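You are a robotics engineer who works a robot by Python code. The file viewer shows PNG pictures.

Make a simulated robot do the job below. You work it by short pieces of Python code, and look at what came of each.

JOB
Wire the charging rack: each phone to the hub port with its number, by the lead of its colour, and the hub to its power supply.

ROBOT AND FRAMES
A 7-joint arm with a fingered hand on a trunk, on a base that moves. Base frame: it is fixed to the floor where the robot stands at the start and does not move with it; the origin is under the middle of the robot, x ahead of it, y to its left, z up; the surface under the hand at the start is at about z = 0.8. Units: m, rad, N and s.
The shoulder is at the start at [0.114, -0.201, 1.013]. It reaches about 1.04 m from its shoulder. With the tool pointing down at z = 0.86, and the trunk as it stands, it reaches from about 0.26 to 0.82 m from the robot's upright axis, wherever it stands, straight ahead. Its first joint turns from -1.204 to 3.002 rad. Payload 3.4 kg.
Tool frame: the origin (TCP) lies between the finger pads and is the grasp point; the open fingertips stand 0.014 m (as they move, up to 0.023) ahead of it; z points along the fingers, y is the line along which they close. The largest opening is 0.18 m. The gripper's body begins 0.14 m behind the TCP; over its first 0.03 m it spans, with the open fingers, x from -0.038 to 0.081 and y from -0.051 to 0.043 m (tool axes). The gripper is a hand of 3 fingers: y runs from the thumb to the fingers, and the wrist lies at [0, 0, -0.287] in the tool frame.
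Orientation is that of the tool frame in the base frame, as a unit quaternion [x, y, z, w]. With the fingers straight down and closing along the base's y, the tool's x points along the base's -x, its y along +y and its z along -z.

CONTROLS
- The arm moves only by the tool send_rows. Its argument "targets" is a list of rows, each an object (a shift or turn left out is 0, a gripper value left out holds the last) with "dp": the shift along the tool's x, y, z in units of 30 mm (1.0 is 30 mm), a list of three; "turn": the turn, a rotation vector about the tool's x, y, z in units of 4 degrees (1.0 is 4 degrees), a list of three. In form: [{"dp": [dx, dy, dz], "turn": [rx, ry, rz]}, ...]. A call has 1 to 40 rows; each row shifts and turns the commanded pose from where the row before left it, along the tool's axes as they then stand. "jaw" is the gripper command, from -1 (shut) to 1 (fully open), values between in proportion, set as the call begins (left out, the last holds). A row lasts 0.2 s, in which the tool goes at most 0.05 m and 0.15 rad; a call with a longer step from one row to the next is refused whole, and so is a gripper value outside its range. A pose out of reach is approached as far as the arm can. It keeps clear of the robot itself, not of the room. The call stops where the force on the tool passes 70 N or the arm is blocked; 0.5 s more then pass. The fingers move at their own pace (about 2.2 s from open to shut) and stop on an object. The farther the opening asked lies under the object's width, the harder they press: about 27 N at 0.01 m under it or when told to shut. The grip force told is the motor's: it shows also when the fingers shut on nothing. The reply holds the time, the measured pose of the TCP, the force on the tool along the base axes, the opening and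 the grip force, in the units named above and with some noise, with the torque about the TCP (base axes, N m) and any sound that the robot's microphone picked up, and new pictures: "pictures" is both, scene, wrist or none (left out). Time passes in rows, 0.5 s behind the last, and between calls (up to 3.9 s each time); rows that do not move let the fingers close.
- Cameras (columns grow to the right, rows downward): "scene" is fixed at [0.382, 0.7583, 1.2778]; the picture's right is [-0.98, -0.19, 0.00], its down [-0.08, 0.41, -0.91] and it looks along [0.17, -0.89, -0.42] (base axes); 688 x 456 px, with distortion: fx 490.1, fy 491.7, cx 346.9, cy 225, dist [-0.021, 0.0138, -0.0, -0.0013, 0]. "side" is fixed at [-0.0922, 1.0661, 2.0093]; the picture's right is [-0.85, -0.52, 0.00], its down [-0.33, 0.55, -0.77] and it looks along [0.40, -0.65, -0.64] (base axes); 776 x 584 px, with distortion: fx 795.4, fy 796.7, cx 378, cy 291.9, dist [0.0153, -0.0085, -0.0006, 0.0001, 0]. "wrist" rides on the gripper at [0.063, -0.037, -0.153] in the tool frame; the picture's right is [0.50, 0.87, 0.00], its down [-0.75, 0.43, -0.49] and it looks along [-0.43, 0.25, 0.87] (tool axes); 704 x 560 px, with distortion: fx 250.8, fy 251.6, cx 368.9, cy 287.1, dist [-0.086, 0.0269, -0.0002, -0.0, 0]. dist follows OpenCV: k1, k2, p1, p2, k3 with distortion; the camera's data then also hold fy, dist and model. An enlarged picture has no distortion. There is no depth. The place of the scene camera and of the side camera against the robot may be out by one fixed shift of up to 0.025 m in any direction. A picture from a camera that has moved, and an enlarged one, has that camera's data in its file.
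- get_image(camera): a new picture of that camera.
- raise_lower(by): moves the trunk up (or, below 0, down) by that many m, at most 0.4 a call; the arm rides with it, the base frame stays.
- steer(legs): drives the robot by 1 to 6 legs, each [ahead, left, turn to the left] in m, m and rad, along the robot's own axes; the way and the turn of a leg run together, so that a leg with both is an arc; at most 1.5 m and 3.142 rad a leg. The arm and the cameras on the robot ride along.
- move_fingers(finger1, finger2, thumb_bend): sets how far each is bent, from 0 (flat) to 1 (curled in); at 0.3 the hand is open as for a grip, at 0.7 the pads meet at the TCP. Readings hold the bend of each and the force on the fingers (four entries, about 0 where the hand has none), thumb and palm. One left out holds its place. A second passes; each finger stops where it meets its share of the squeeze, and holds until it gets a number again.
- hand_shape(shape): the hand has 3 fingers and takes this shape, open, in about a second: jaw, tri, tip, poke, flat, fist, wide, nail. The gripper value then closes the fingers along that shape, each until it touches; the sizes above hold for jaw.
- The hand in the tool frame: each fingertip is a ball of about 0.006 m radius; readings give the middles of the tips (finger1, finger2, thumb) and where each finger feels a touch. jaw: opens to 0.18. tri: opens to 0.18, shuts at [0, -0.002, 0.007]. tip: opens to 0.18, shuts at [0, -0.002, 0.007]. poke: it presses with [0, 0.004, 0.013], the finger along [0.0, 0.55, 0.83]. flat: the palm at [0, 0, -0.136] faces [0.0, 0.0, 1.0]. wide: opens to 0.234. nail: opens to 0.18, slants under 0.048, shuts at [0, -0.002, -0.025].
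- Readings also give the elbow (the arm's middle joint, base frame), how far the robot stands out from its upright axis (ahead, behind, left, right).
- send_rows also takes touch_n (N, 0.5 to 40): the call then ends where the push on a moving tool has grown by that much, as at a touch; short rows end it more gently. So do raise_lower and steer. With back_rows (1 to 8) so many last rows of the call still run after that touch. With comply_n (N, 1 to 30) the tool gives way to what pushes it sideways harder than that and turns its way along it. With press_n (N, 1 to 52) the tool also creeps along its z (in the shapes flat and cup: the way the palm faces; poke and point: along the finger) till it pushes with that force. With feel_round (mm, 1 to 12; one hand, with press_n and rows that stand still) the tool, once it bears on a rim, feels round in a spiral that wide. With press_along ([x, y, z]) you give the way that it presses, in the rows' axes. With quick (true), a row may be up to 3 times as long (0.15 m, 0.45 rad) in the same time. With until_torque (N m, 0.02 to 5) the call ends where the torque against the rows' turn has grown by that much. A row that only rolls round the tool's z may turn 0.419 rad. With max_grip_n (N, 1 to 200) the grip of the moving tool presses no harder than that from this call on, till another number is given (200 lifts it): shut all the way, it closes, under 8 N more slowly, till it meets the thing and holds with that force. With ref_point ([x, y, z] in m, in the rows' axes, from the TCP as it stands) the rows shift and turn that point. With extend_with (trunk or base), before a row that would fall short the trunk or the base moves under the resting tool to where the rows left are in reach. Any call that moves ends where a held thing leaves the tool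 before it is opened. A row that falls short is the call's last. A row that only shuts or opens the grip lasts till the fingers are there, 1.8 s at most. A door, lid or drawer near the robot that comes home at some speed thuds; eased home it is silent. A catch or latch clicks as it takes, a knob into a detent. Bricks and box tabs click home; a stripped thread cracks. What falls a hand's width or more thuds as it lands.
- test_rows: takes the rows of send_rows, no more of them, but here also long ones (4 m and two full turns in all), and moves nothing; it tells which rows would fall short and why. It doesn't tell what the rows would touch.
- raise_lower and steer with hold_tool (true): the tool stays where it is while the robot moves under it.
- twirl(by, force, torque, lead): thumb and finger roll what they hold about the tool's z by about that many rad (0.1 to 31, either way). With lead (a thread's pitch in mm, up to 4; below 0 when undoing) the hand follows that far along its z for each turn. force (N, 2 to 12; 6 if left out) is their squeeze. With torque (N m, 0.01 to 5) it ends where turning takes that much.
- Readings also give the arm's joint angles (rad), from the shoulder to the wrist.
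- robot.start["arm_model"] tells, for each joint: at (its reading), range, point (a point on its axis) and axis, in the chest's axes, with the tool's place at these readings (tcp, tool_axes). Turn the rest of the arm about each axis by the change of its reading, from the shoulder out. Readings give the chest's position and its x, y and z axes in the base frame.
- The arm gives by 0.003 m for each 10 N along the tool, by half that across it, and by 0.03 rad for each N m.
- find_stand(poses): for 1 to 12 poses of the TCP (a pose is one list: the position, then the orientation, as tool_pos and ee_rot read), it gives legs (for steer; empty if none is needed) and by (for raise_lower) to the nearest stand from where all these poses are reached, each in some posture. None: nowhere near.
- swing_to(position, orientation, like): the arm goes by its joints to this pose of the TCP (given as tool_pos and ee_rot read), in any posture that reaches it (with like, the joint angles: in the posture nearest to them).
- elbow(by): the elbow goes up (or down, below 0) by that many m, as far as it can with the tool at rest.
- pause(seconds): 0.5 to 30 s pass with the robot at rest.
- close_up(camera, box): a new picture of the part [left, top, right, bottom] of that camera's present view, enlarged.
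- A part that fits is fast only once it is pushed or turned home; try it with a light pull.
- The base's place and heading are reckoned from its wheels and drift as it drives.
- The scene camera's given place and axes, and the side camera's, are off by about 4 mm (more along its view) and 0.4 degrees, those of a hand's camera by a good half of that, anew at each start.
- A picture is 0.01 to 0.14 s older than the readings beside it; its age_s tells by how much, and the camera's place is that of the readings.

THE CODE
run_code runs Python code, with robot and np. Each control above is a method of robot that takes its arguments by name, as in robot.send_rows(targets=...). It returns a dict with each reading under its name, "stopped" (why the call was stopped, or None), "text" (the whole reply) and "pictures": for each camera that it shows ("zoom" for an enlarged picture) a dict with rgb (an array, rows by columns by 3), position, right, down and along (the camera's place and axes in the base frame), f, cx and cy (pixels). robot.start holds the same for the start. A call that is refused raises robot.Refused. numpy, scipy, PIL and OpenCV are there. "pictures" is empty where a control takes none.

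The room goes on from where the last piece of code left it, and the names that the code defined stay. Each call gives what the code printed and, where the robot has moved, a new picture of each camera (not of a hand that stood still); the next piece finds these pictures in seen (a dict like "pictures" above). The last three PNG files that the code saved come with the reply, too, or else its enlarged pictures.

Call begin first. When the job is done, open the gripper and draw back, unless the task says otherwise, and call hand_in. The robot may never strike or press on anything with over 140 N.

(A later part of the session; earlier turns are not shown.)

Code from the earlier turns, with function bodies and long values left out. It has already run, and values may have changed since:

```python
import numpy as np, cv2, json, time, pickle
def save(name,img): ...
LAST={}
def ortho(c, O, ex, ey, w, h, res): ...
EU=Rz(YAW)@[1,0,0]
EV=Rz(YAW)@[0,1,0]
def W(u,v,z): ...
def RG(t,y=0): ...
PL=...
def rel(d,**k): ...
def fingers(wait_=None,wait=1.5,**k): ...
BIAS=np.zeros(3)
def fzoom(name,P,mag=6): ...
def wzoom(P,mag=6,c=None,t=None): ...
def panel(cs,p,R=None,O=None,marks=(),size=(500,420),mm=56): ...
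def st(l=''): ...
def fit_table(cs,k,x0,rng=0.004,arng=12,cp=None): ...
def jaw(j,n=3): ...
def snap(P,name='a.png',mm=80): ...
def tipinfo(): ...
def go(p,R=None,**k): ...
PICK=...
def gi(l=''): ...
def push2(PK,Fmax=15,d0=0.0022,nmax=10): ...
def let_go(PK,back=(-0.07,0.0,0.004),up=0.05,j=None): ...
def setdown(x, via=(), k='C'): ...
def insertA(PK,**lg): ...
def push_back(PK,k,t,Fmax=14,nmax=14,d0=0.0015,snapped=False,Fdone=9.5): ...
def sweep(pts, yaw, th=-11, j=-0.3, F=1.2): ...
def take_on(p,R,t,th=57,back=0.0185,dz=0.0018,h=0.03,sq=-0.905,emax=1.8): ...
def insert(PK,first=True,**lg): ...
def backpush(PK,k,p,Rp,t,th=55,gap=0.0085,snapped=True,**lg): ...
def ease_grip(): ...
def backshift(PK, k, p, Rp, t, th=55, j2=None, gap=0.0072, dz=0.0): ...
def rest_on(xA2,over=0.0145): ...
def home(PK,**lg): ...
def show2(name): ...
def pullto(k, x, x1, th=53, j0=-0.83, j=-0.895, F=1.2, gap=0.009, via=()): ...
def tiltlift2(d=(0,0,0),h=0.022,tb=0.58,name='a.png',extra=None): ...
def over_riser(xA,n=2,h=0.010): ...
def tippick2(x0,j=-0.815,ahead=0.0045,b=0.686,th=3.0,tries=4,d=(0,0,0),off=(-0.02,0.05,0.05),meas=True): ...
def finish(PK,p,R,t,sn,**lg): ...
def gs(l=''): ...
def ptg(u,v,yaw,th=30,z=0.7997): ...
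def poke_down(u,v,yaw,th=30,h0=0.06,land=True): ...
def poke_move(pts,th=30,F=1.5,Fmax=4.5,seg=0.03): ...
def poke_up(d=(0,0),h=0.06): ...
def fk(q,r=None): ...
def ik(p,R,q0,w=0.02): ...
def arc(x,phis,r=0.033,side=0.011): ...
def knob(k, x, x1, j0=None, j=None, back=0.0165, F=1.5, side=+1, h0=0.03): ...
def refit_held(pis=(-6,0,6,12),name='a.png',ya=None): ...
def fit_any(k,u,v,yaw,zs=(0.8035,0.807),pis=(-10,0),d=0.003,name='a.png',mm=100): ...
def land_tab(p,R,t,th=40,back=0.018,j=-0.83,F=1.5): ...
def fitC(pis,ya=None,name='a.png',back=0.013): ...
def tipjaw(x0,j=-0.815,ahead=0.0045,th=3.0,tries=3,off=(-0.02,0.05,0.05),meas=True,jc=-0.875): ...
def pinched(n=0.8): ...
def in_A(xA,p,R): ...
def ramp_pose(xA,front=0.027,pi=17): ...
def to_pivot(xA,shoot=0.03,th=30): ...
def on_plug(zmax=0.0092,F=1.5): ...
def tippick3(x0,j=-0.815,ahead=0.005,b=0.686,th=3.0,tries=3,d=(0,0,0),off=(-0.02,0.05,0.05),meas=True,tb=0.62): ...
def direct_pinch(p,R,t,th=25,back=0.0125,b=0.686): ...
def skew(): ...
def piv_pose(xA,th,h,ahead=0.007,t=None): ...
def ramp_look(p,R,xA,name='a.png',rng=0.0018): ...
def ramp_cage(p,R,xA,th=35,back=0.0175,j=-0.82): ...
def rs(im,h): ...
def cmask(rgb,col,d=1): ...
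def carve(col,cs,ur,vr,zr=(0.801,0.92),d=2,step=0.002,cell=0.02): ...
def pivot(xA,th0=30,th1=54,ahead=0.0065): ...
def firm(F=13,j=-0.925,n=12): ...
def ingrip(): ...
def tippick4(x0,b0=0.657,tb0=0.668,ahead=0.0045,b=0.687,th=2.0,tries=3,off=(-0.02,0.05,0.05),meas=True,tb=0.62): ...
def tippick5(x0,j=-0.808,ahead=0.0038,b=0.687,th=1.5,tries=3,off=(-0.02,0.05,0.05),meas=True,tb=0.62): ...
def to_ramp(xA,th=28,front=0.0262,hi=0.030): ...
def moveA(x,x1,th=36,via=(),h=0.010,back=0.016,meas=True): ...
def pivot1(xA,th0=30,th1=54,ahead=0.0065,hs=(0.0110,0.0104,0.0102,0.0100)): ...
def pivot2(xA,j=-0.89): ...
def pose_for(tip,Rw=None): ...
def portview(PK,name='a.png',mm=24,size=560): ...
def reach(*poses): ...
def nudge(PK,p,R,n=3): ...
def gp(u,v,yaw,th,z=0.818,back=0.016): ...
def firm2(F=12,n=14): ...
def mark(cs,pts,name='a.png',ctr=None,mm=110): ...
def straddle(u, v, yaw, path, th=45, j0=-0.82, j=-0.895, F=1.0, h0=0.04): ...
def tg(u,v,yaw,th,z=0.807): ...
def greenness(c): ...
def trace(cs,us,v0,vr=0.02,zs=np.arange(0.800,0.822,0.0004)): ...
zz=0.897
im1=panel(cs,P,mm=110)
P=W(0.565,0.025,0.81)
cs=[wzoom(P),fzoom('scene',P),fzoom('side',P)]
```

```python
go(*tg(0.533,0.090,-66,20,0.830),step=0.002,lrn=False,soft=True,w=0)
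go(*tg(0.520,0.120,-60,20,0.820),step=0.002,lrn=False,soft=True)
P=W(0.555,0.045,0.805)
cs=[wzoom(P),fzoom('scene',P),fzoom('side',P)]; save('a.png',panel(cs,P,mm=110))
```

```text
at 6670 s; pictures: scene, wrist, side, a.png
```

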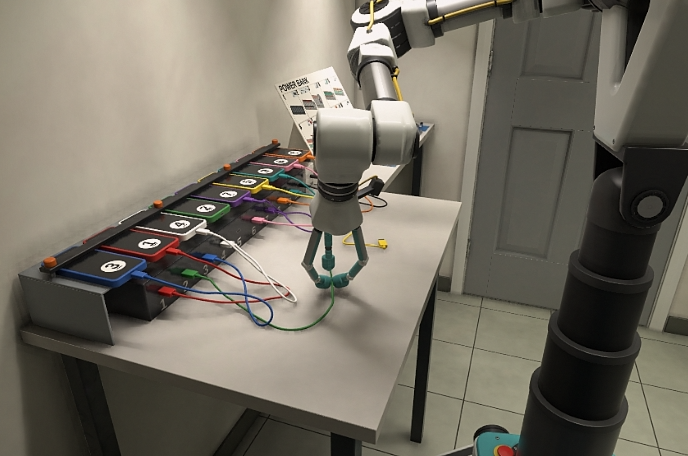

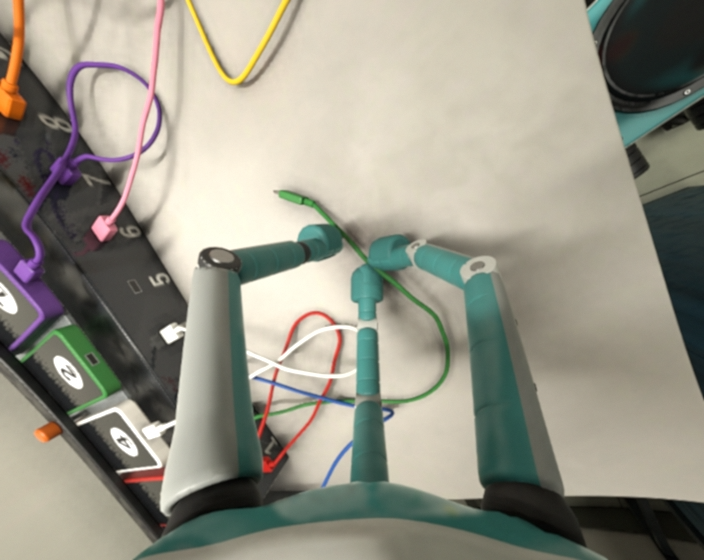

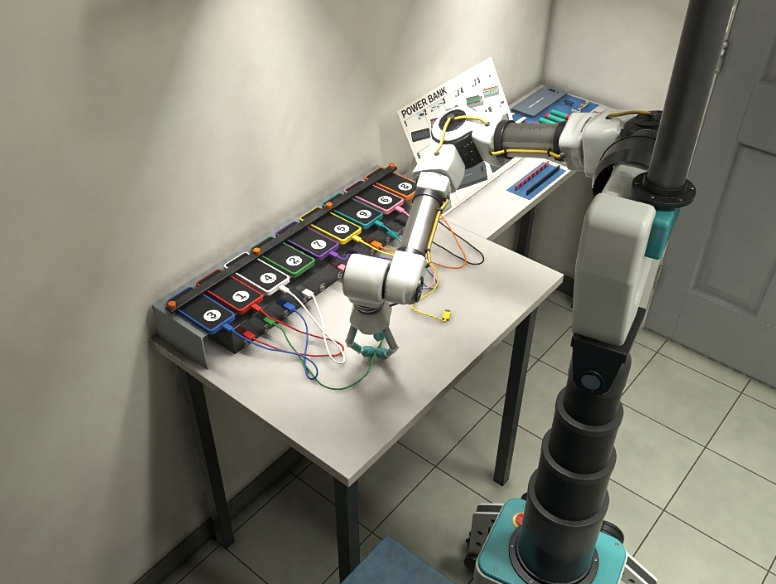

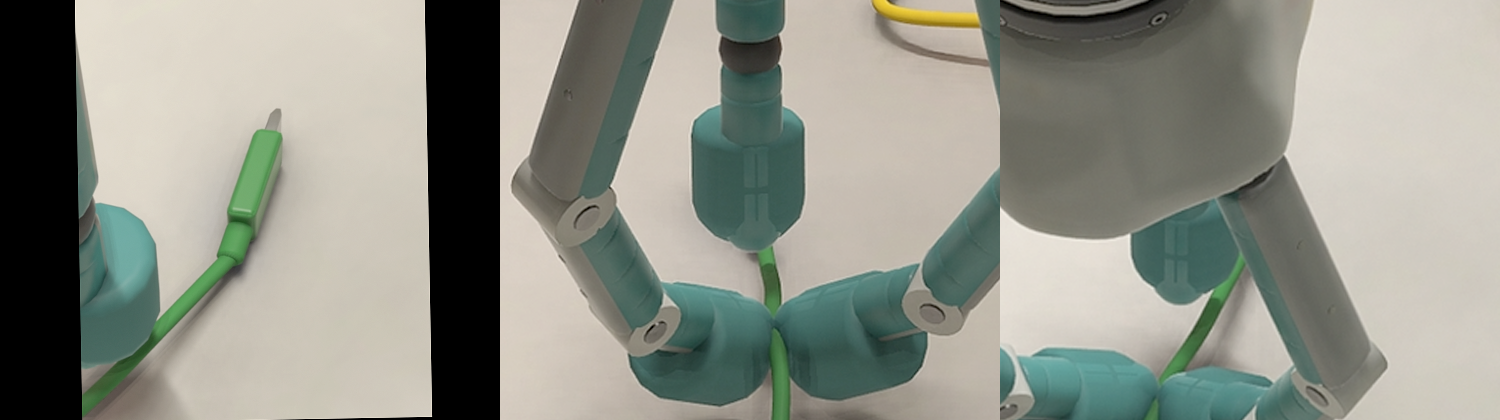

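```python
go(*tg(0.497,0.108,-60,20,0.816),step=0.012,lrn=False,soft=True)
P=W(0.555,0.05,0.805)
cs=[wzoom(P),fzoom('scene',P),fzoom('side',P)]; save('a.png',panel(cs,P,mm=110))
```

```text
at 6671 s; pictures: scene, wrist, side, a.png
```

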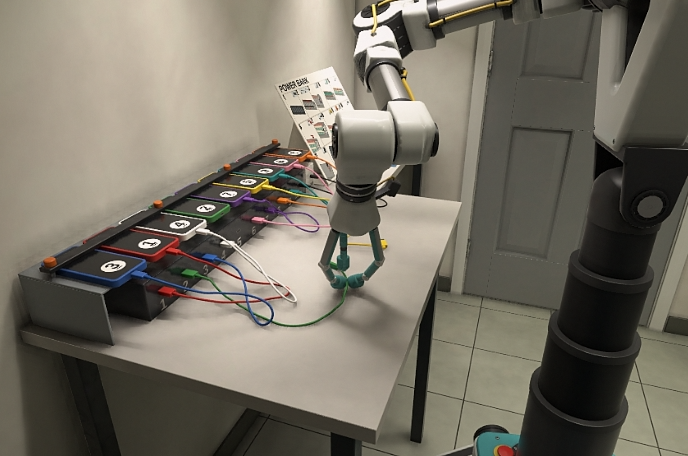

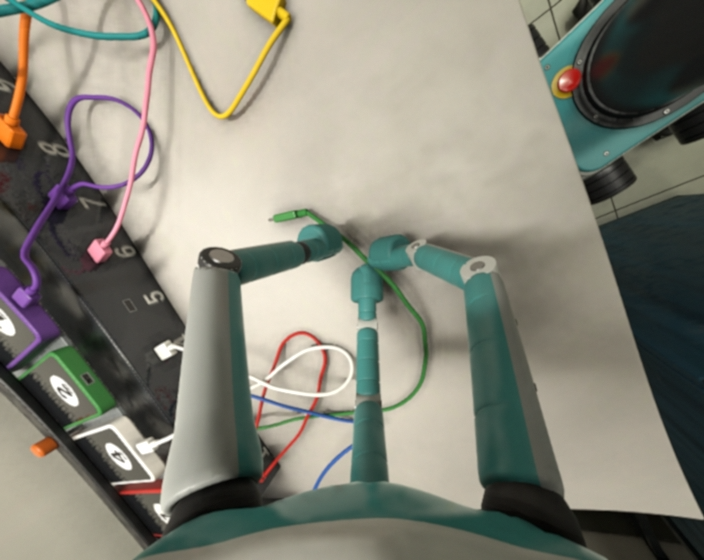

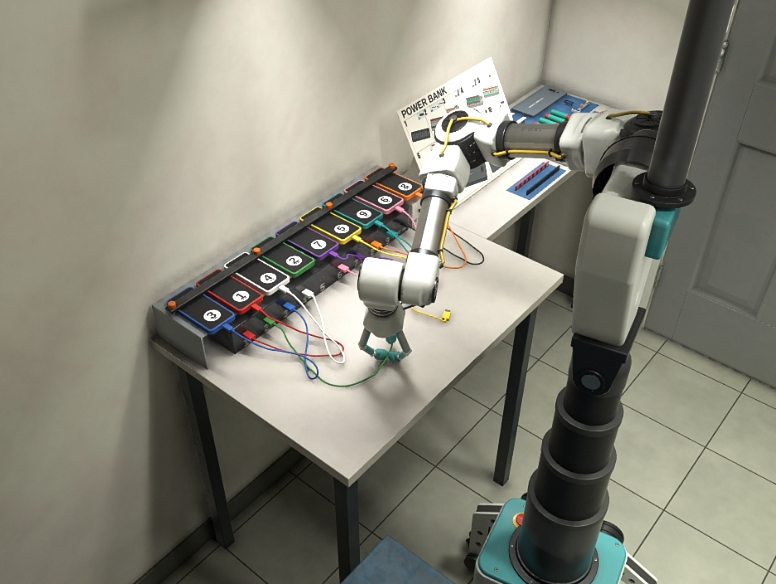

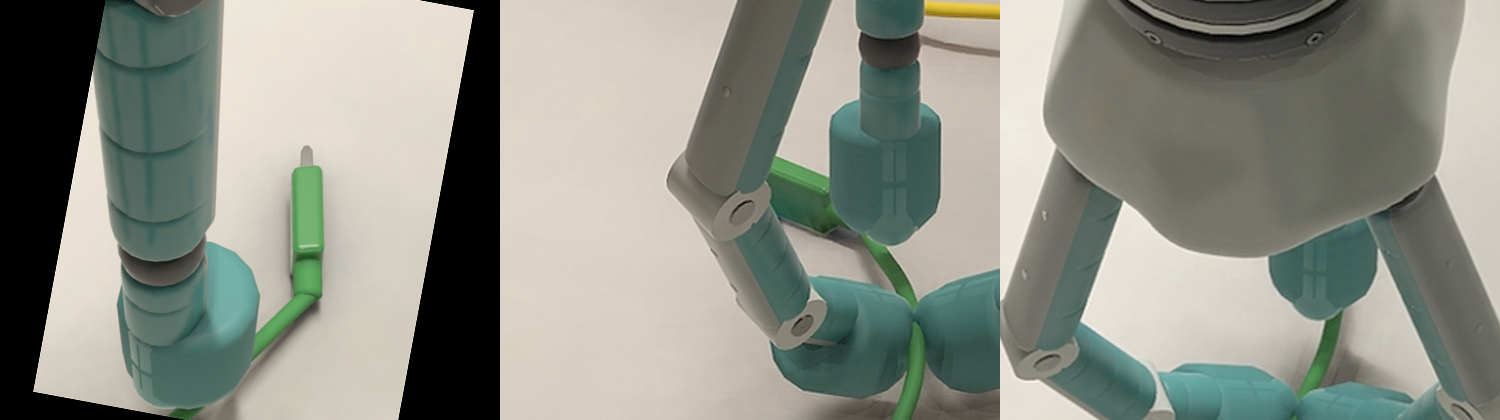

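```python
go(*tg(0.499,0.116,-55,20,0.810),step=0.003,lrn=False,soft=True)
fingers(finger1=0.655,finger2=0.655,wait=0.5)
rel([0,0,0.015],step=0.004,lrn=False,soft=True,w=0); rel([0,0,0.05],lrn=False,soft=True)
P=W(0.555,0.05,0.805)
cs=[wzoom(P),fzoom('scene',P),fzoom('side',P)]; save('a.png',panel(cs,P,mm=110))
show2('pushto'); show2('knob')
```

```text
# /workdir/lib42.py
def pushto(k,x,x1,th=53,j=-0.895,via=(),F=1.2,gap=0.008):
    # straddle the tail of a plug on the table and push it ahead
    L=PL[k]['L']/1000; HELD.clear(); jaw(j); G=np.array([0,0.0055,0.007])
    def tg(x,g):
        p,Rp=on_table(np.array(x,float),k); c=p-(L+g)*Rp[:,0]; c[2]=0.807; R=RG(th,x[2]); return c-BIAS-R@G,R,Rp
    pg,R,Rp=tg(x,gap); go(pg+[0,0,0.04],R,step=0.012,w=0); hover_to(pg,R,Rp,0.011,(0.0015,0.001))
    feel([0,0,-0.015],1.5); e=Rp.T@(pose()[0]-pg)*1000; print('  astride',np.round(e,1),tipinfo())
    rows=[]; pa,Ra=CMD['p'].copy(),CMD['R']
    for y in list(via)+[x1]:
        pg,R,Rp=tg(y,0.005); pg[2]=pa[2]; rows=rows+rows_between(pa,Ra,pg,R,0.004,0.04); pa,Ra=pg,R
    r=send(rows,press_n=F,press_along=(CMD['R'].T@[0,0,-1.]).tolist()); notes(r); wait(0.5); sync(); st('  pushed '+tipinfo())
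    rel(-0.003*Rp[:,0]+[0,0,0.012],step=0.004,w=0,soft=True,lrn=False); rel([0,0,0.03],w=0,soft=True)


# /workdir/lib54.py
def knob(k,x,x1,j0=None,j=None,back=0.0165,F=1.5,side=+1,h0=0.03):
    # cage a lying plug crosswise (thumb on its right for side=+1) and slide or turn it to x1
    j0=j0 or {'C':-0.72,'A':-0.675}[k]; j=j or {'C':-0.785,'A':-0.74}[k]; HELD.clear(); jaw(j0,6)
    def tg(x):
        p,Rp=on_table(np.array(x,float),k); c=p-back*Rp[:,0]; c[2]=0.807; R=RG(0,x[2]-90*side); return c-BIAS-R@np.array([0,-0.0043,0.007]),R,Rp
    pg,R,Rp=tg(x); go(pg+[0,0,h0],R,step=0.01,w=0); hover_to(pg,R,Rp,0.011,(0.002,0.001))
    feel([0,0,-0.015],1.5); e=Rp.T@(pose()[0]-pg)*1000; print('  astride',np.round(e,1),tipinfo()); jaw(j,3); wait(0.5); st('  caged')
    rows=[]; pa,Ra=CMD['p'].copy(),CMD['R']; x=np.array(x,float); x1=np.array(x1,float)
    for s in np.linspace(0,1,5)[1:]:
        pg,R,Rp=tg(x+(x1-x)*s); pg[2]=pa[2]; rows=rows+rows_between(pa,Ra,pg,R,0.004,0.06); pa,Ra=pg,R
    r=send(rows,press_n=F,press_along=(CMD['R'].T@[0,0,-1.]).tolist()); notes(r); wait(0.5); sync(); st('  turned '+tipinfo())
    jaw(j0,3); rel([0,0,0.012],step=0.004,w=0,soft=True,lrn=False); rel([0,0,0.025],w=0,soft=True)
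at 6678 s; pictures: scene, wrist, side, a.png
```

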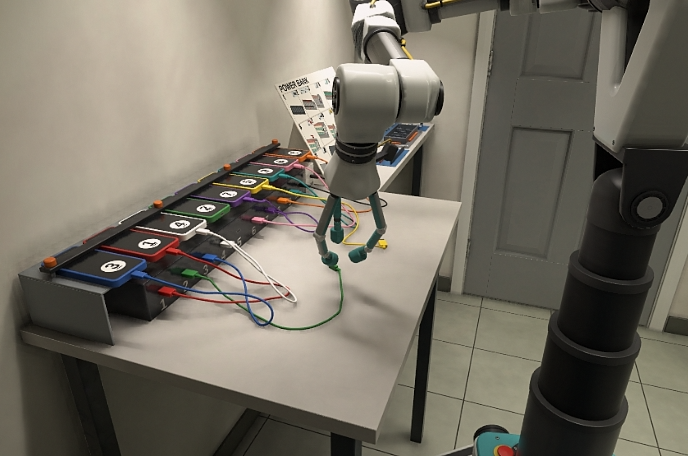

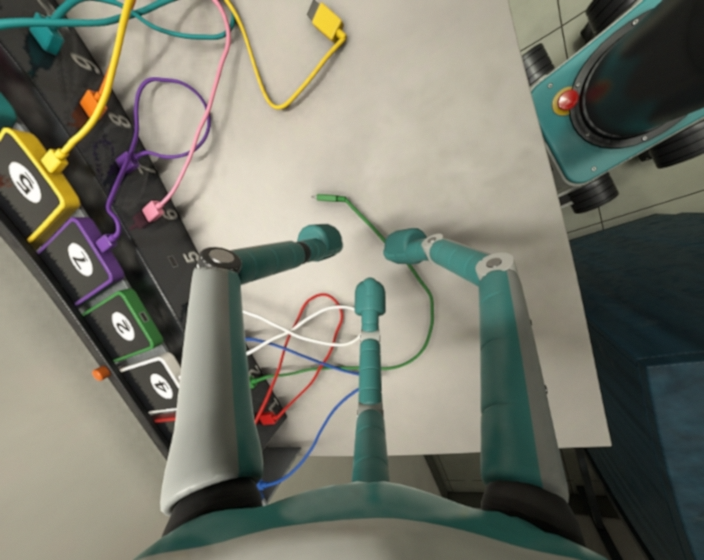

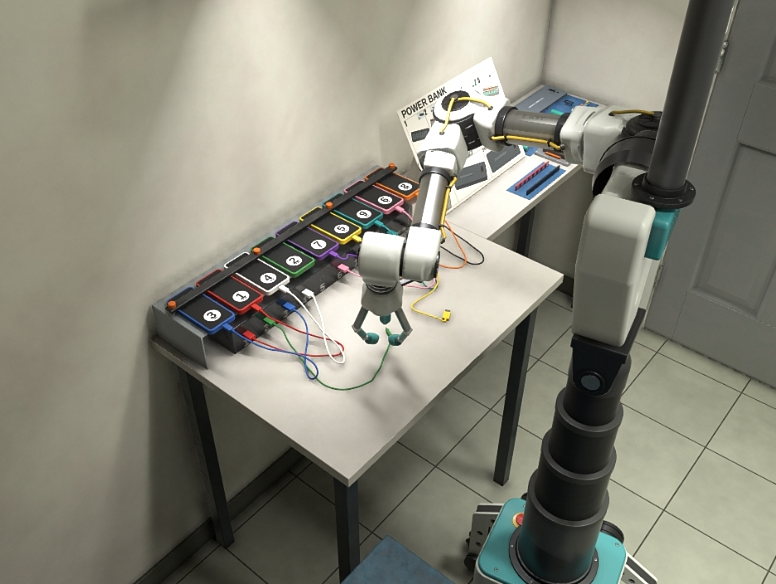

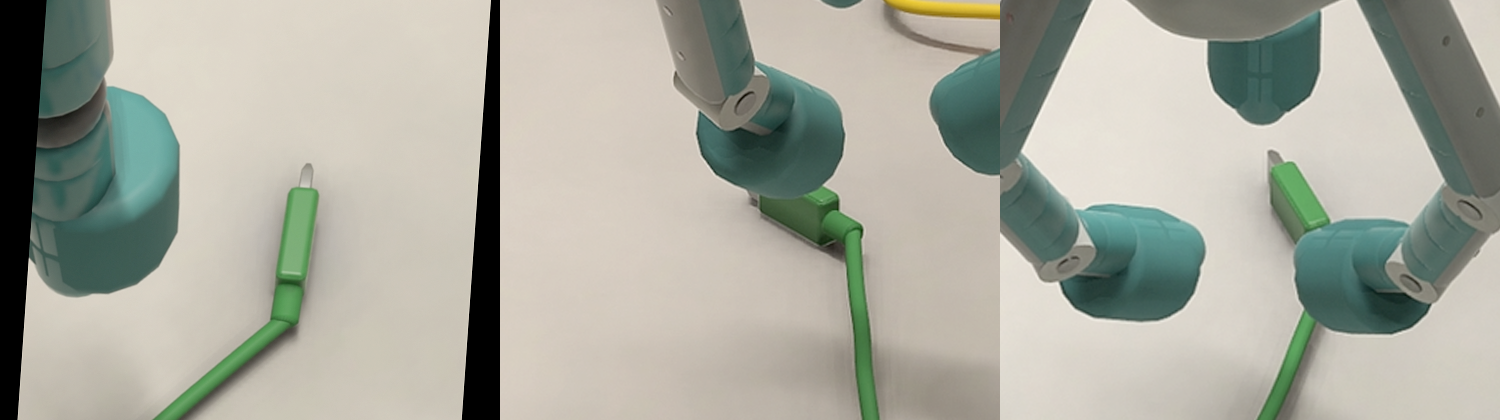

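```python
im=ortho(cs[0],W(0.555,0.05,0.8107),-EV,EU,0.08,0.08,0.000125).copy()
for a in range(-30,31,10):
    for b in range(-30,31,10): cv2.circle(im,(320+8*a,320+8*b),2,(255,0,0) if a or b else (0,0,255),-1)
save('a.png',im); print(PL['C'])
```

```text
{'L': 21.8, 'Wd': 11.8, 'T': 6.2, 'sl': 6.7, 'sw': 8.2, 'st': 2.7, 'rr': 2.8, 'rl': 7.8, 'er': 1.2, 'cl': 1.8, 'cw': 0.6, 'ct': 0.5}
at 6678 s; pictures: a.png
```

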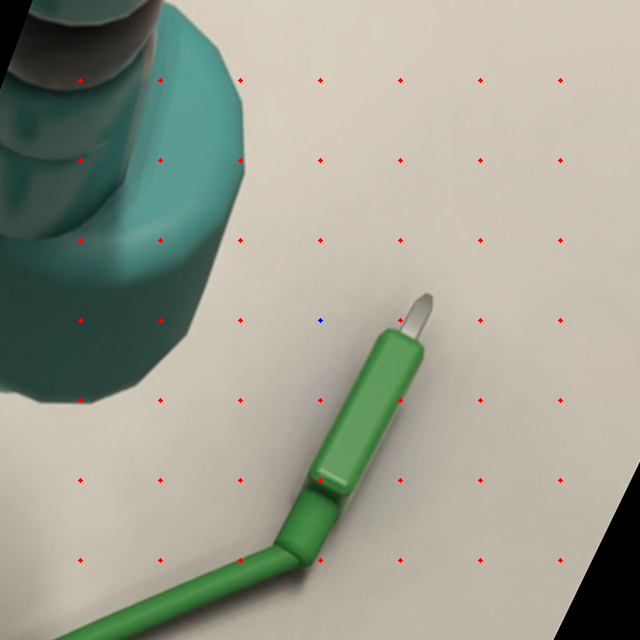

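```python
jaw(-0.93,6); print(np.round(np.array(LAST['fingertips'])*1000,1))
c0=np.array([0.546,0.0428]); d=np.array([np.cos(np.radians(-118)),np.sin(np.radians(-118))])
R=RG(0,-28)
def tp(x,h): return W(x[0],x[1],0.7997+h)-BIAS-R@np.array([0,0,0.007])
go(tp(c0-0.034*d,0.05),R,w=0); go(tp(c0-0.034*d,0.0155),R,step=0.005,touch_n=3); st('beside '+tipinfo())
print(go(tp(c0+0.004*d,0.0155),R,step=0.004,touch_n=3,lrn=False,soft=True)); st('swept '+tipinfo())
rel([0,0,0.015],step=0.005,w=0,soft=True); jaw(-0.75); go(tp(c0-0.05*d+[-0.02,0],0.07),R)
P=W(0.545,0.038,0.805)
cs=[wzoom(P),fzoom('scene',P),fzoom('side',P)]; save('a.png',panel(cs,P,mm=110))
```

```text
[[  7.6   5.1   7.8]
 [ -8.    5.4   6.4]
 [ -0.1 -10.1   7. ]]
beside x [ 7.6 -8. ] h [16.4 18. ] p [562.6  73.3 824. ] F [ 0.2 -0.2  0.2] b [0.69, 0.68, 0.68] ff [0.0, 0.0, 0.0] touch []
None
swept x [ 8. -8.] h [15.9 16.7] p [542.6  39.3 822.8] F [ 0.  -0.2  0.2] b [0.69, 0.68, 0.68] ff [0.0, 0.0, 0.0] touch []
at 6692 s; pictures: scene, wrist, side, a.png
```

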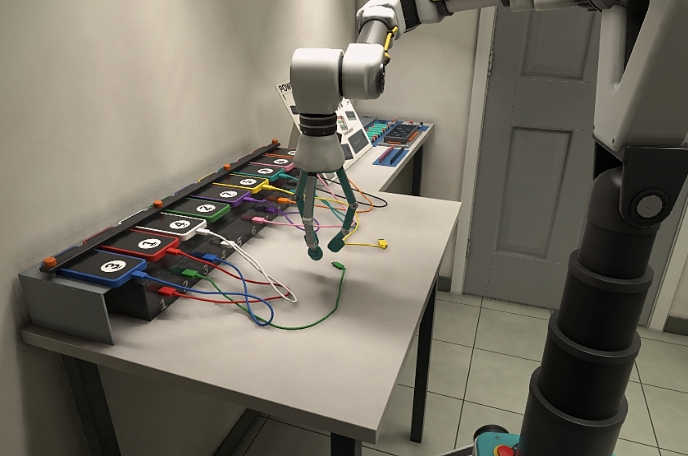

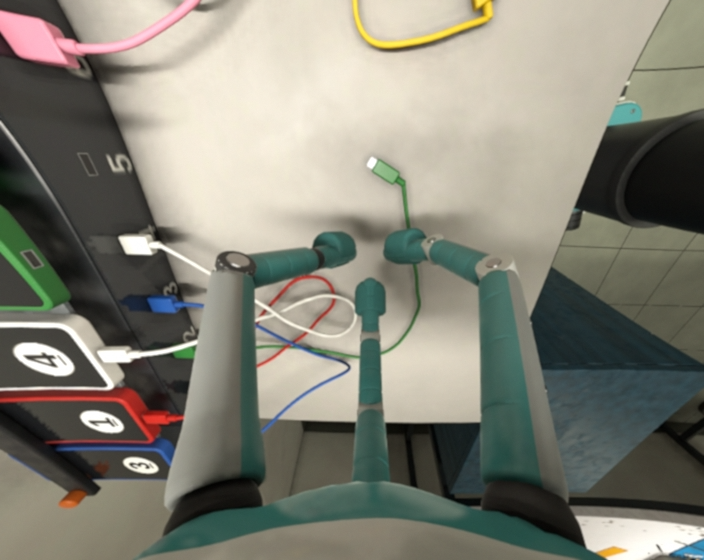

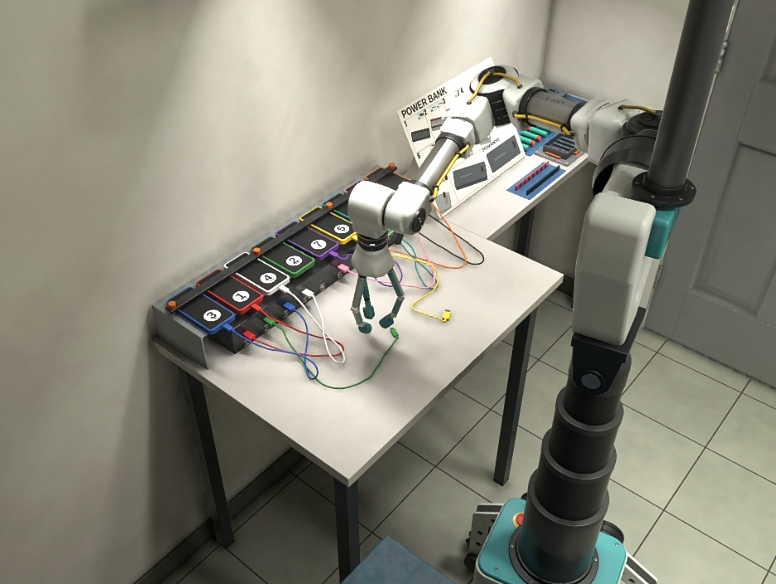

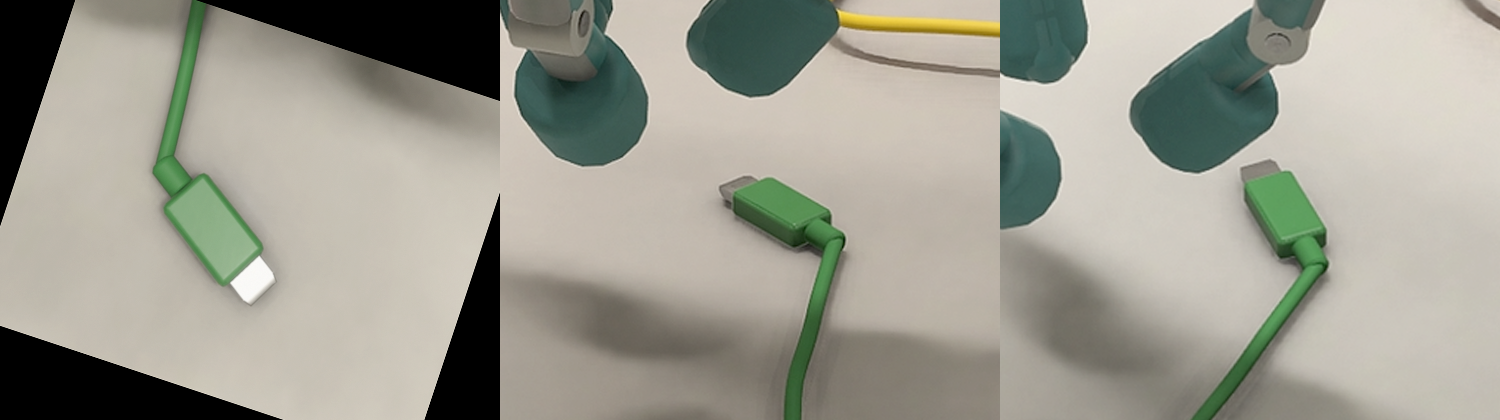

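```python
xC,s=fit_table(cs,'C',np.array([0.549,0.031,-30.]),0.008,20); print(np.round(xC,4),s)
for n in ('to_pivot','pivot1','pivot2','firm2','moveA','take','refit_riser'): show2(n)
save('a.png',panel(cs,P,mm=110))
```

```text
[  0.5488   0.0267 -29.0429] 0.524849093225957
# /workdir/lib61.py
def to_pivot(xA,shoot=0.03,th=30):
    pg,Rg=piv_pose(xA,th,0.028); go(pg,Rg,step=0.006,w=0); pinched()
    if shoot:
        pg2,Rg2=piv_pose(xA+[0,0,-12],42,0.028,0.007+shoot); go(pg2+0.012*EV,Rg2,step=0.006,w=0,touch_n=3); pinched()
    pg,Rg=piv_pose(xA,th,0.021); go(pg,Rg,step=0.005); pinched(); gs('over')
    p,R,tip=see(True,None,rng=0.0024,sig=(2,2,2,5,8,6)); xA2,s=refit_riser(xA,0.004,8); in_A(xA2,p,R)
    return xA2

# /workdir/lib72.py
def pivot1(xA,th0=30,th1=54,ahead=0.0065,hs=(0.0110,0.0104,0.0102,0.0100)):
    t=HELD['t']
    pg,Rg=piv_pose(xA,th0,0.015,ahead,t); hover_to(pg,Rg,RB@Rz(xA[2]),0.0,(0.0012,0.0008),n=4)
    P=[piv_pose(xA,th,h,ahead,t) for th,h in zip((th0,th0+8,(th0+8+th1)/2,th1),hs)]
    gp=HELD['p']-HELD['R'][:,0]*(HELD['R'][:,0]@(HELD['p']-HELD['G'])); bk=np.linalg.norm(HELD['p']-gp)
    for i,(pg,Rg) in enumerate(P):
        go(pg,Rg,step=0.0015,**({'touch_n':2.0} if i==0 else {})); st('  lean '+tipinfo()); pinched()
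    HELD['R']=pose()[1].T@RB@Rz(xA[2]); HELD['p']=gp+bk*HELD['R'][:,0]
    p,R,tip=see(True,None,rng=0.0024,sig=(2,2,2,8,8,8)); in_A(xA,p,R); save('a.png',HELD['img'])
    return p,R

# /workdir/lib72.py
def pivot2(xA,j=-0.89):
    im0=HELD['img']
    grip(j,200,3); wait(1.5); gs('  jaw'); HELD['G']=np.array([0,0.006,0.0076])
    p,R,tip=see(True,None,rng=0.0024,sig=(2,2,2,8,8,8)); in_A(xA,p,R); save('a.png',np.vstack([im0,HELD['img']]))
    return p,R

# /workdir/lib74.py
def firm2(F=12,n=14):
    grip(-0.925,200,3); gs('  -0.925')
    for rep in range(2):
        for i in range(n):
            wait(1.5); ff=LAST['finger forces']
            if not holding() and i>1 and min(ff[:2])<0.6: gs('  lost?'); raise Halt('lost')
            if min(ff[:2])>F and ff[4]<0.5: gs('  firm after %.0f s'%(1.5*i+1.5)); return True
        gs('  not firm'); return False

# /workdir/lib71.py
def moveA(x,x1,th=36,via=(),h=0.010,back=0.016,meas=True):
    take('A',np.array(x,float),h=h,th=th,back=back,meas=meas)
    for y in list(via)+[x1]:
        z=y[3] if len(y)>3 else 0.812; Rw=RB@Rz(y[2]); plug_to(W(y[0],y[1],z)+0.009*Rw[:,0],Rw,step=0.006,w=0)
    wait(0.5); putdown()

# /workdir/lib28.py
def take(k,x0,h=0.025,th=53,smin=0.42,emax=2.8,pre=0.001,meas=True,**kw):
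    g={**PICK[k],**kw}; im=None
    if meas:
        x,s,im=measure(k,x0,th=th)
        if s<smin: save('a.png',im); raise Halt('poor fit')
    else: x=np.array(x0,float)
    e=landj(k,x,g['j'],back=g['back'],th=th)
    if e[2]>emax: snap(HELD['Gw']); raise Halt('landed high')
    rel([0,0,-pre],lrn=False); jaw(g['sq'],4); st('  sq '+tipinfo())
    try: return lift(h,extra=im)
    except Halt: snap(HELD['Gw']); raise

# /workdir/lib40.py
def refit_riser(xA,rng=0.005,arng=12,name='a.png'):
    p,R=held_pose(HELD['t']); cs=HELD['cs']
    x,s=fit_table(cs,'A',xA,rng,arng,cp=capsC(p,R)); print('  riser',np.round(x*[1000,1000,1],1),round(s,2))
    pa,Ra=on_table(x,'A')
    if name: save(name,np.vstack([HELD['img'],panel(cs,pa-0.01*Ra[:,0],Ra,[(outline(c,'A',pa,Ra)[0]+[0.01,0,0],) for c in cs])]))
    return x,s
at 6692 s; pictures: a.png
```

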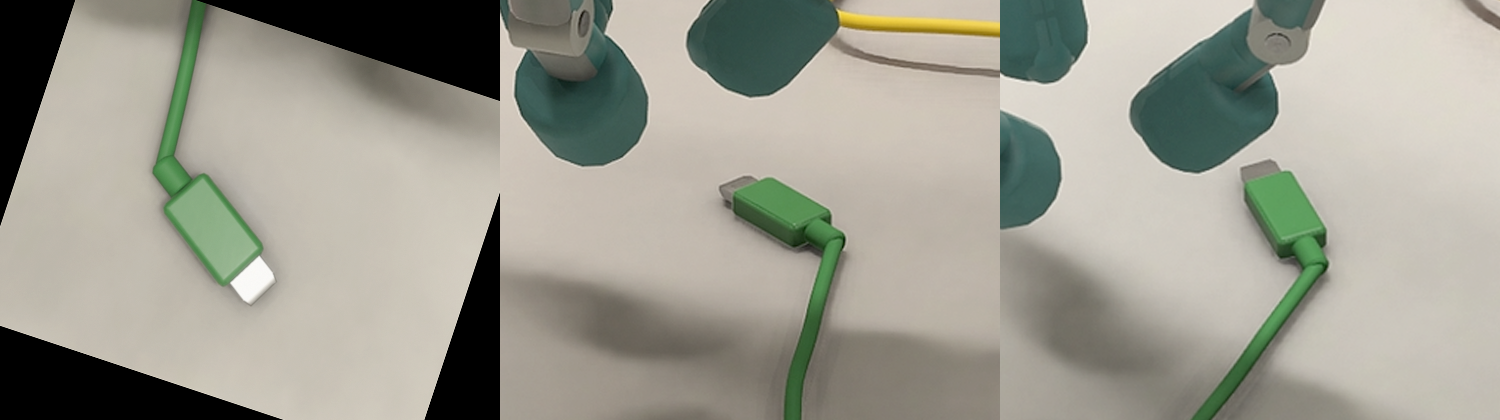

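```python
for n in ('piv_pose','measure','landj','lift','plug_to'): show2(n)
print(PICK, PL['A'])
for th in (53,45,40):
    print(th,reach(tg(0.485,-0.083,-65,th,0.86),tg(0.485,-0.083,-65,th),tg(0.485,-0.083,-65,th,0.82),tg(0.56,-0.04,-50,th,0.82),tg(0.63,0.0,-30,th,0.81))[:130])
save('a.png',panel(cs,P,mm=110))
```

```text
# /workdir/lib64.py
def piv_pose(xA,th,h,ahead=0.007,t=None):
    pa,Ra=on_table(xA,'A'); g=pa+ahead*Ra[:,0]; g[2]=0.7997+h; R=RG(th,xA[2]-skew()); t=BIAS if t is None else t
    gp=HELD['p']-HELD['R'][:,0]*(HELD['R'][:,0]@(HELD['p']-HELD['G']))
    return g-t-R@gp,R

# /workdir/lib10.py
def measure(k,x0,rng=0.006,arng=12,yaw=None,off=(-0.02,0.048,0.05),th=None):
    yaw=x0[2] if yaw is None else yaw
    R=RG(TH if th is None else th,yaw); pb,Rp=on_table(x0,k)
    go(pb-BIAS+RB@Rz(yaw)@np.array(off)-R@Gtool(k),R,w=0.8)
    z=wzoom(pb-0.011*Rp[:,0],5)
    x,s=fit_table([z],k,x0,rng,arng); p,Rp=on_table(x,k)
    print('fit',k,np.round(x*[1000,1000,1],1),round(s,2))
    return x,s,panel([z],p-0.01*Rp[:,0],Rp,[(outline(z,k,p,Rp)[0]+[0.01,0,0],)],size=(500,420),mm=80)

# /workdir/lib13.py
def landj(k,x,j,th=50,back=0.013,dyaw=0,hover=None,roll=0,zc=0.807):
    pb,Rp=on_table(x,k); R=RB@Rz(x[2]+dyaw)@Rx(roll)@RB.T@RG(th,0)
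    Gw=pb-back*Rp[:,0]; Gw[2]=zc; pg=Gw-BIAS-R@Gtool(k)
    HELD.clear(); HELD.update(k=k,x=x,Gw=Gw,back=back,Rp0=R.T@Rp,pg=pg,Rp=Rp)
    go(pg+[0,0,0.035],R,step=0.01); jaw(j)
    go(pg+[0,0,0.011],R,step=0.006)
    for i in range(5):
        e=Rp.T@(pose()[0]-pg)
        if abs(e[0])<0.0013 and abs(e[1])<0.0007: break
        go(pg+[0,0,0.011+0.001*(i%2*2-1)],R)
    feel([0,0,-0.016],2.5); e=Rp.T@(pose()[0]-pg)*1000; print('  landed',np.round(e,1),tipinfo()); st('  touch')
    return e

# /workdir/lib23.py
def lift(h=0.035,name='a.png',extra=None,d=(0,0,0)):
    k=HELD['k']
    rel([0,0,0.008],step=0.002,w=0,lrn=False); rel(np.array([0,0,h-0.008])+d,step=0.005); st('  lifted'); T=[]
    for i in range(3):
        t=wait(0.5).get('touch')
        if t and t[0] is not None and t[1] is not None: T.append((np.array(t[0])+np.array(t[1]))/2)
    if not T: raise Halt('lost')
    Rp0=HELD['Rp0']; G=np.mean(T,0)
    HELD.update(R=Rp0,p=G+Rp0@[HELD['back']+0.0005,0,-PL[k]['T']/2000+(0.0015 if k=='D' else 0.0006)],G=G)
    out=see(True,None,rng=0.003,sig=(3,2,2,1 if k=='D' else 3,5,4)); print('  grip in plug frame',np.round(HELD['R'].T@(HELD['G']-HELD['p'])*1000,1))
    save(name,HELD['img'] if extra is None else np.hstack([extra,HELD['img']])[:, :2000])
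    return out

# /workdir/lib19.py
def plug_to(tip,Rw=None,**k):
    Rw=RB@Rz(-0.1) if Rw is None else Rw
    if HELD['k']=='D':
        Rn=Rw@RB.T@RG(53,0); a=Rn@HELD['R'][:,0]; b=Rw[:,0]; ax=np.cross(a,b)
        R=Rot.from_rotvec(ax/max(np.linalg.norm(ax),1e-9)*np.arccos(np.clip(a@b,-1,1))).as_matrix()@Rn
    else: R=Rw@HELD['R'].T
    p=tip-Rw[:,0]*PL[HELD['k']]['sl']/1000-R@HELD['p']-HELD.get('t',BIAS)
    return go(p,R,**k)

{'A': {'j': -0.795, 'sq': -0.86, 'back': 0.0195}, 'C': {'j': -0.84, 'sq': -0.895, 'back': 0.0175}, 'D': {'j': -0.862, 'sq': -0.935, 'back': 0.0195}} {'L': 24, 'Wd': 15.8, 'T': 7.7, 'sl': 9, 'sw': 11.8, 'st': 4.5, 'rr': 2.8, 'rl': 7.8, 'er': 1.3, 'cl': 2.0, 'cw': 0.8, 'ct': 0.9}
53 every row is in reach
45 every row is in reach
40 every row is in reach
at 6692 s; pictures: scene, wrist, side, a.png
```

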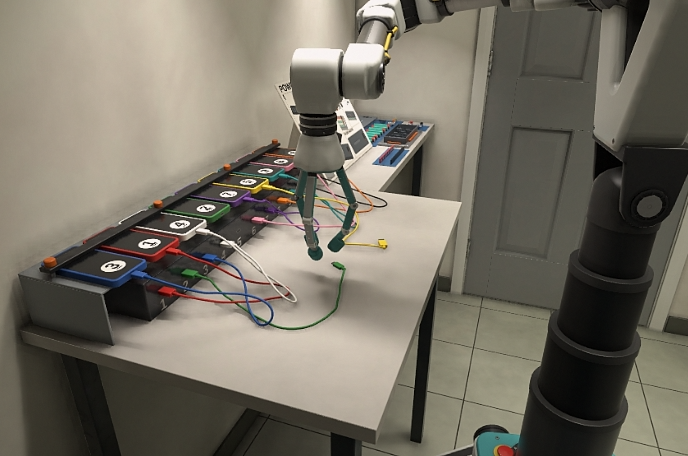

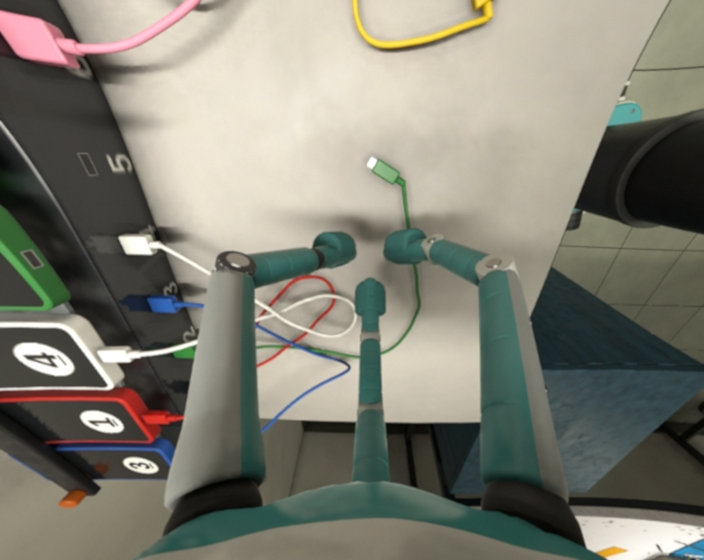

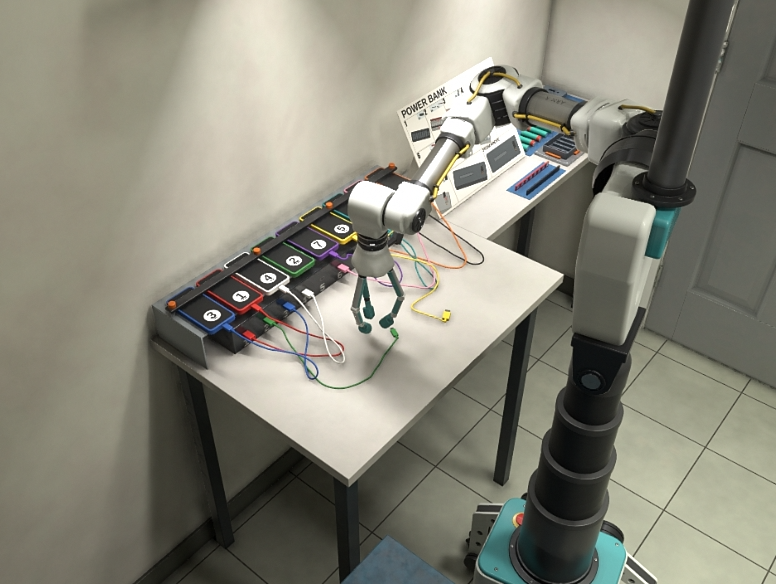

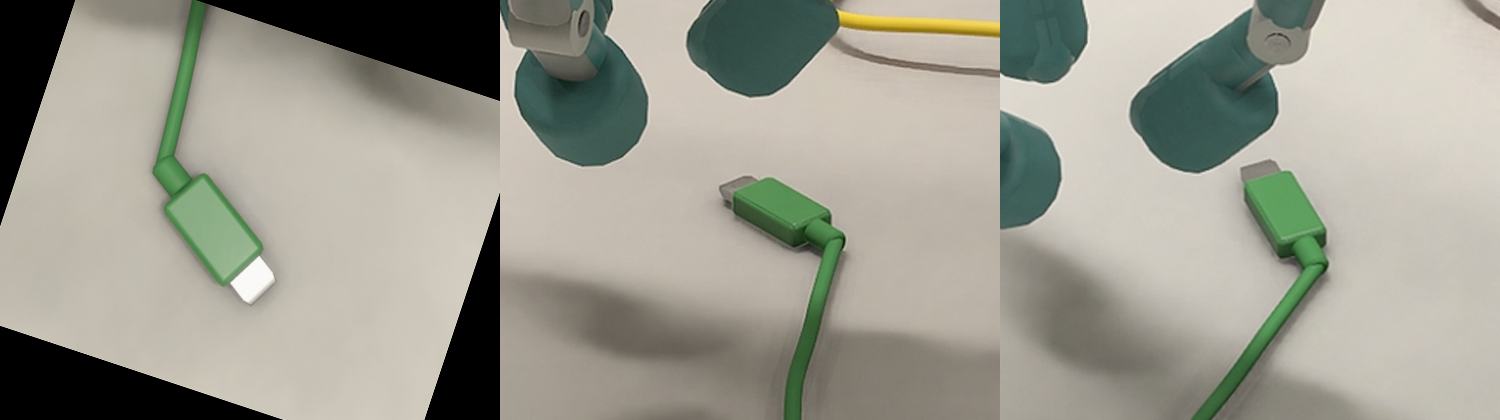

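```python
th=15
print(reach(tg(0.52,-0.063,8,th,0.86),tg(0.52,-0.063,8,th),tg(0.52,-0.063,8,th,0.89),tg(0.56,-0.03,-60,th,0.89),tg(0.62,-0.02,-110,th,0.89),tg(0.67,-0.02,-160,th,0.89),tg(0.61,-0.02,-165,th,0.81))[:200])
jaw(-0.80); fingers(thumb_bend=0.6,wait=0.5)
go(*tg(0.52,-0.025,8,th,0.86))
P=W(0.52,-0.063,0.808)
cs=[wzoom(P,4),fzoom('scene',P,6),fzoom('side',P,6)]
def greenness(c):
    a=c['rgb'].astype(np.float32); m=((a[...,1]-a[...,2]>0.45*a[...,1])&(a[...,0]>0.9*a[...,1])&(a[...,1]>60)).astype(np.uint8)
    return cv2.distanceTransform(m,cv2.DIST_L2,5)-cv2.distanceTransform(1-m,cv2.DIST_L2,5)
T=trace(cs,np.arange(0.495,0.556,0.01),-0.063); print(np.round(T*[1000,1000,1000,1],1))
save('a.png',panel(cs,P,mm=140,marks=[np.array([W(*t[:3]) for t in T])]))
```

```text
every row is in reach
[[495.  -64.2 807.6  -0.4]
 [505.  -58.2 809.6   1.5]
 [515.  -56.2 809.6   1.3]
 [525.  -53.4 810.    1.8]
 [535.  -52.2 809.6  -0.4]
 [545.  -54.6 821.6  -2.5]
 [555.  -59.  819.6   1.7]]
at 6698 s; pictures: scene, wrist, side, a.png
```

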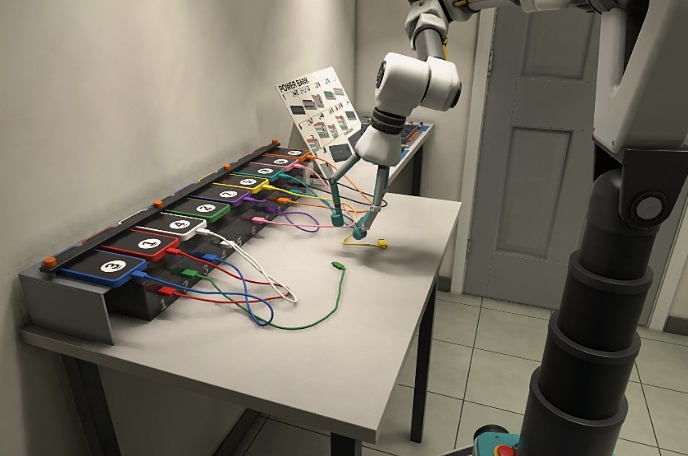

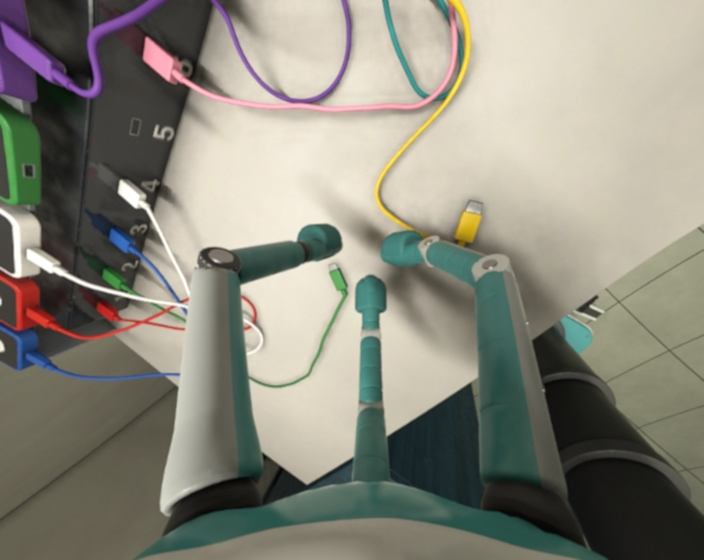

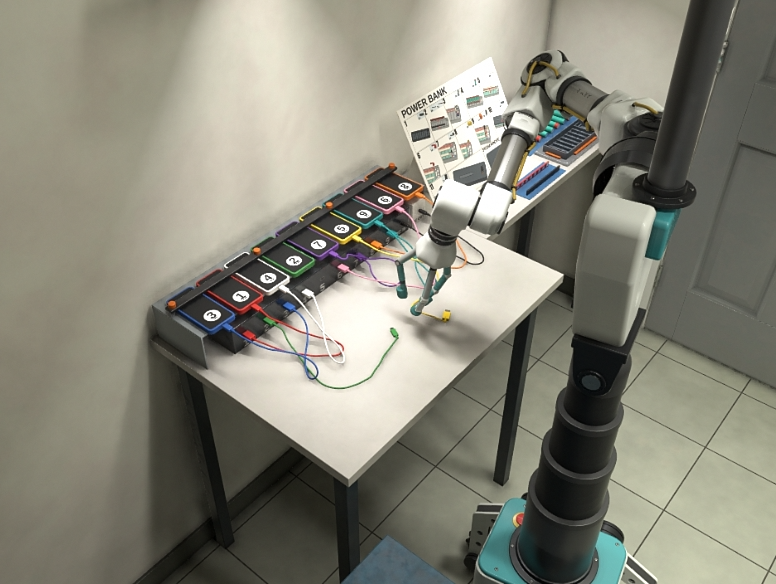

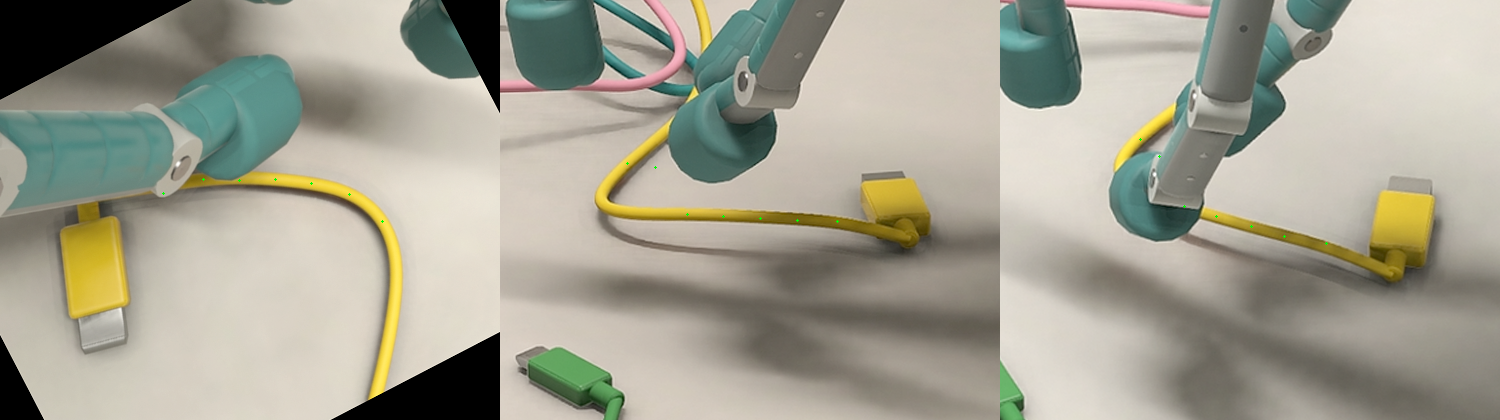

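```python
x=(0.521,-0.0545,13,15)
go(*tg(*x,0.84),w=0); jaw(-0.83); fingers(thumb_bend=0.6,wait=0.5)
go(*tg(*x,0.8125),step=0.004,touch_n=3); st('over '+tipinfo())
fingers(finger1=0.70,finger2=0.70,wait=0.5); fingers(finger1=0.725,finger2=0.725,wait=1.0); st('closed '+tipinfo())
rel([0,0,0.02],step=0.003,lrn=False,soft=True); st('up '+tipinfo())
snap(W(0.505,-0.065,0.82),'a.png',110)
```

```text
over x [ 12.1 -12.3] h [12.9 13.1] p [524.  -53.9 821.2] F [ 0.2 -0.1  0.3] b [0.67, 0.67, 0.6] ff [0.1, 0.1, 0.0] touch []
closed x [ 6.2 -6.3] h [15.8 15.3] p [524.1 -53.9 821.3] F [ 0.1  0.5 -0.1] b [0.7, 0.7, 0.6] ff [0.1, 0.0, 0.0] touch []
up x [ 6.2 -6.3] h [35.1 34.6] p [526.3 -52.3 840.6] F [ 0.1 -0.1 -0.1] b [0.7, 0.7, 0.6] ff [0.0, 0.0, 0.0] touch []
at 6710 s; pictures: scene, wrist, side, a.png
```

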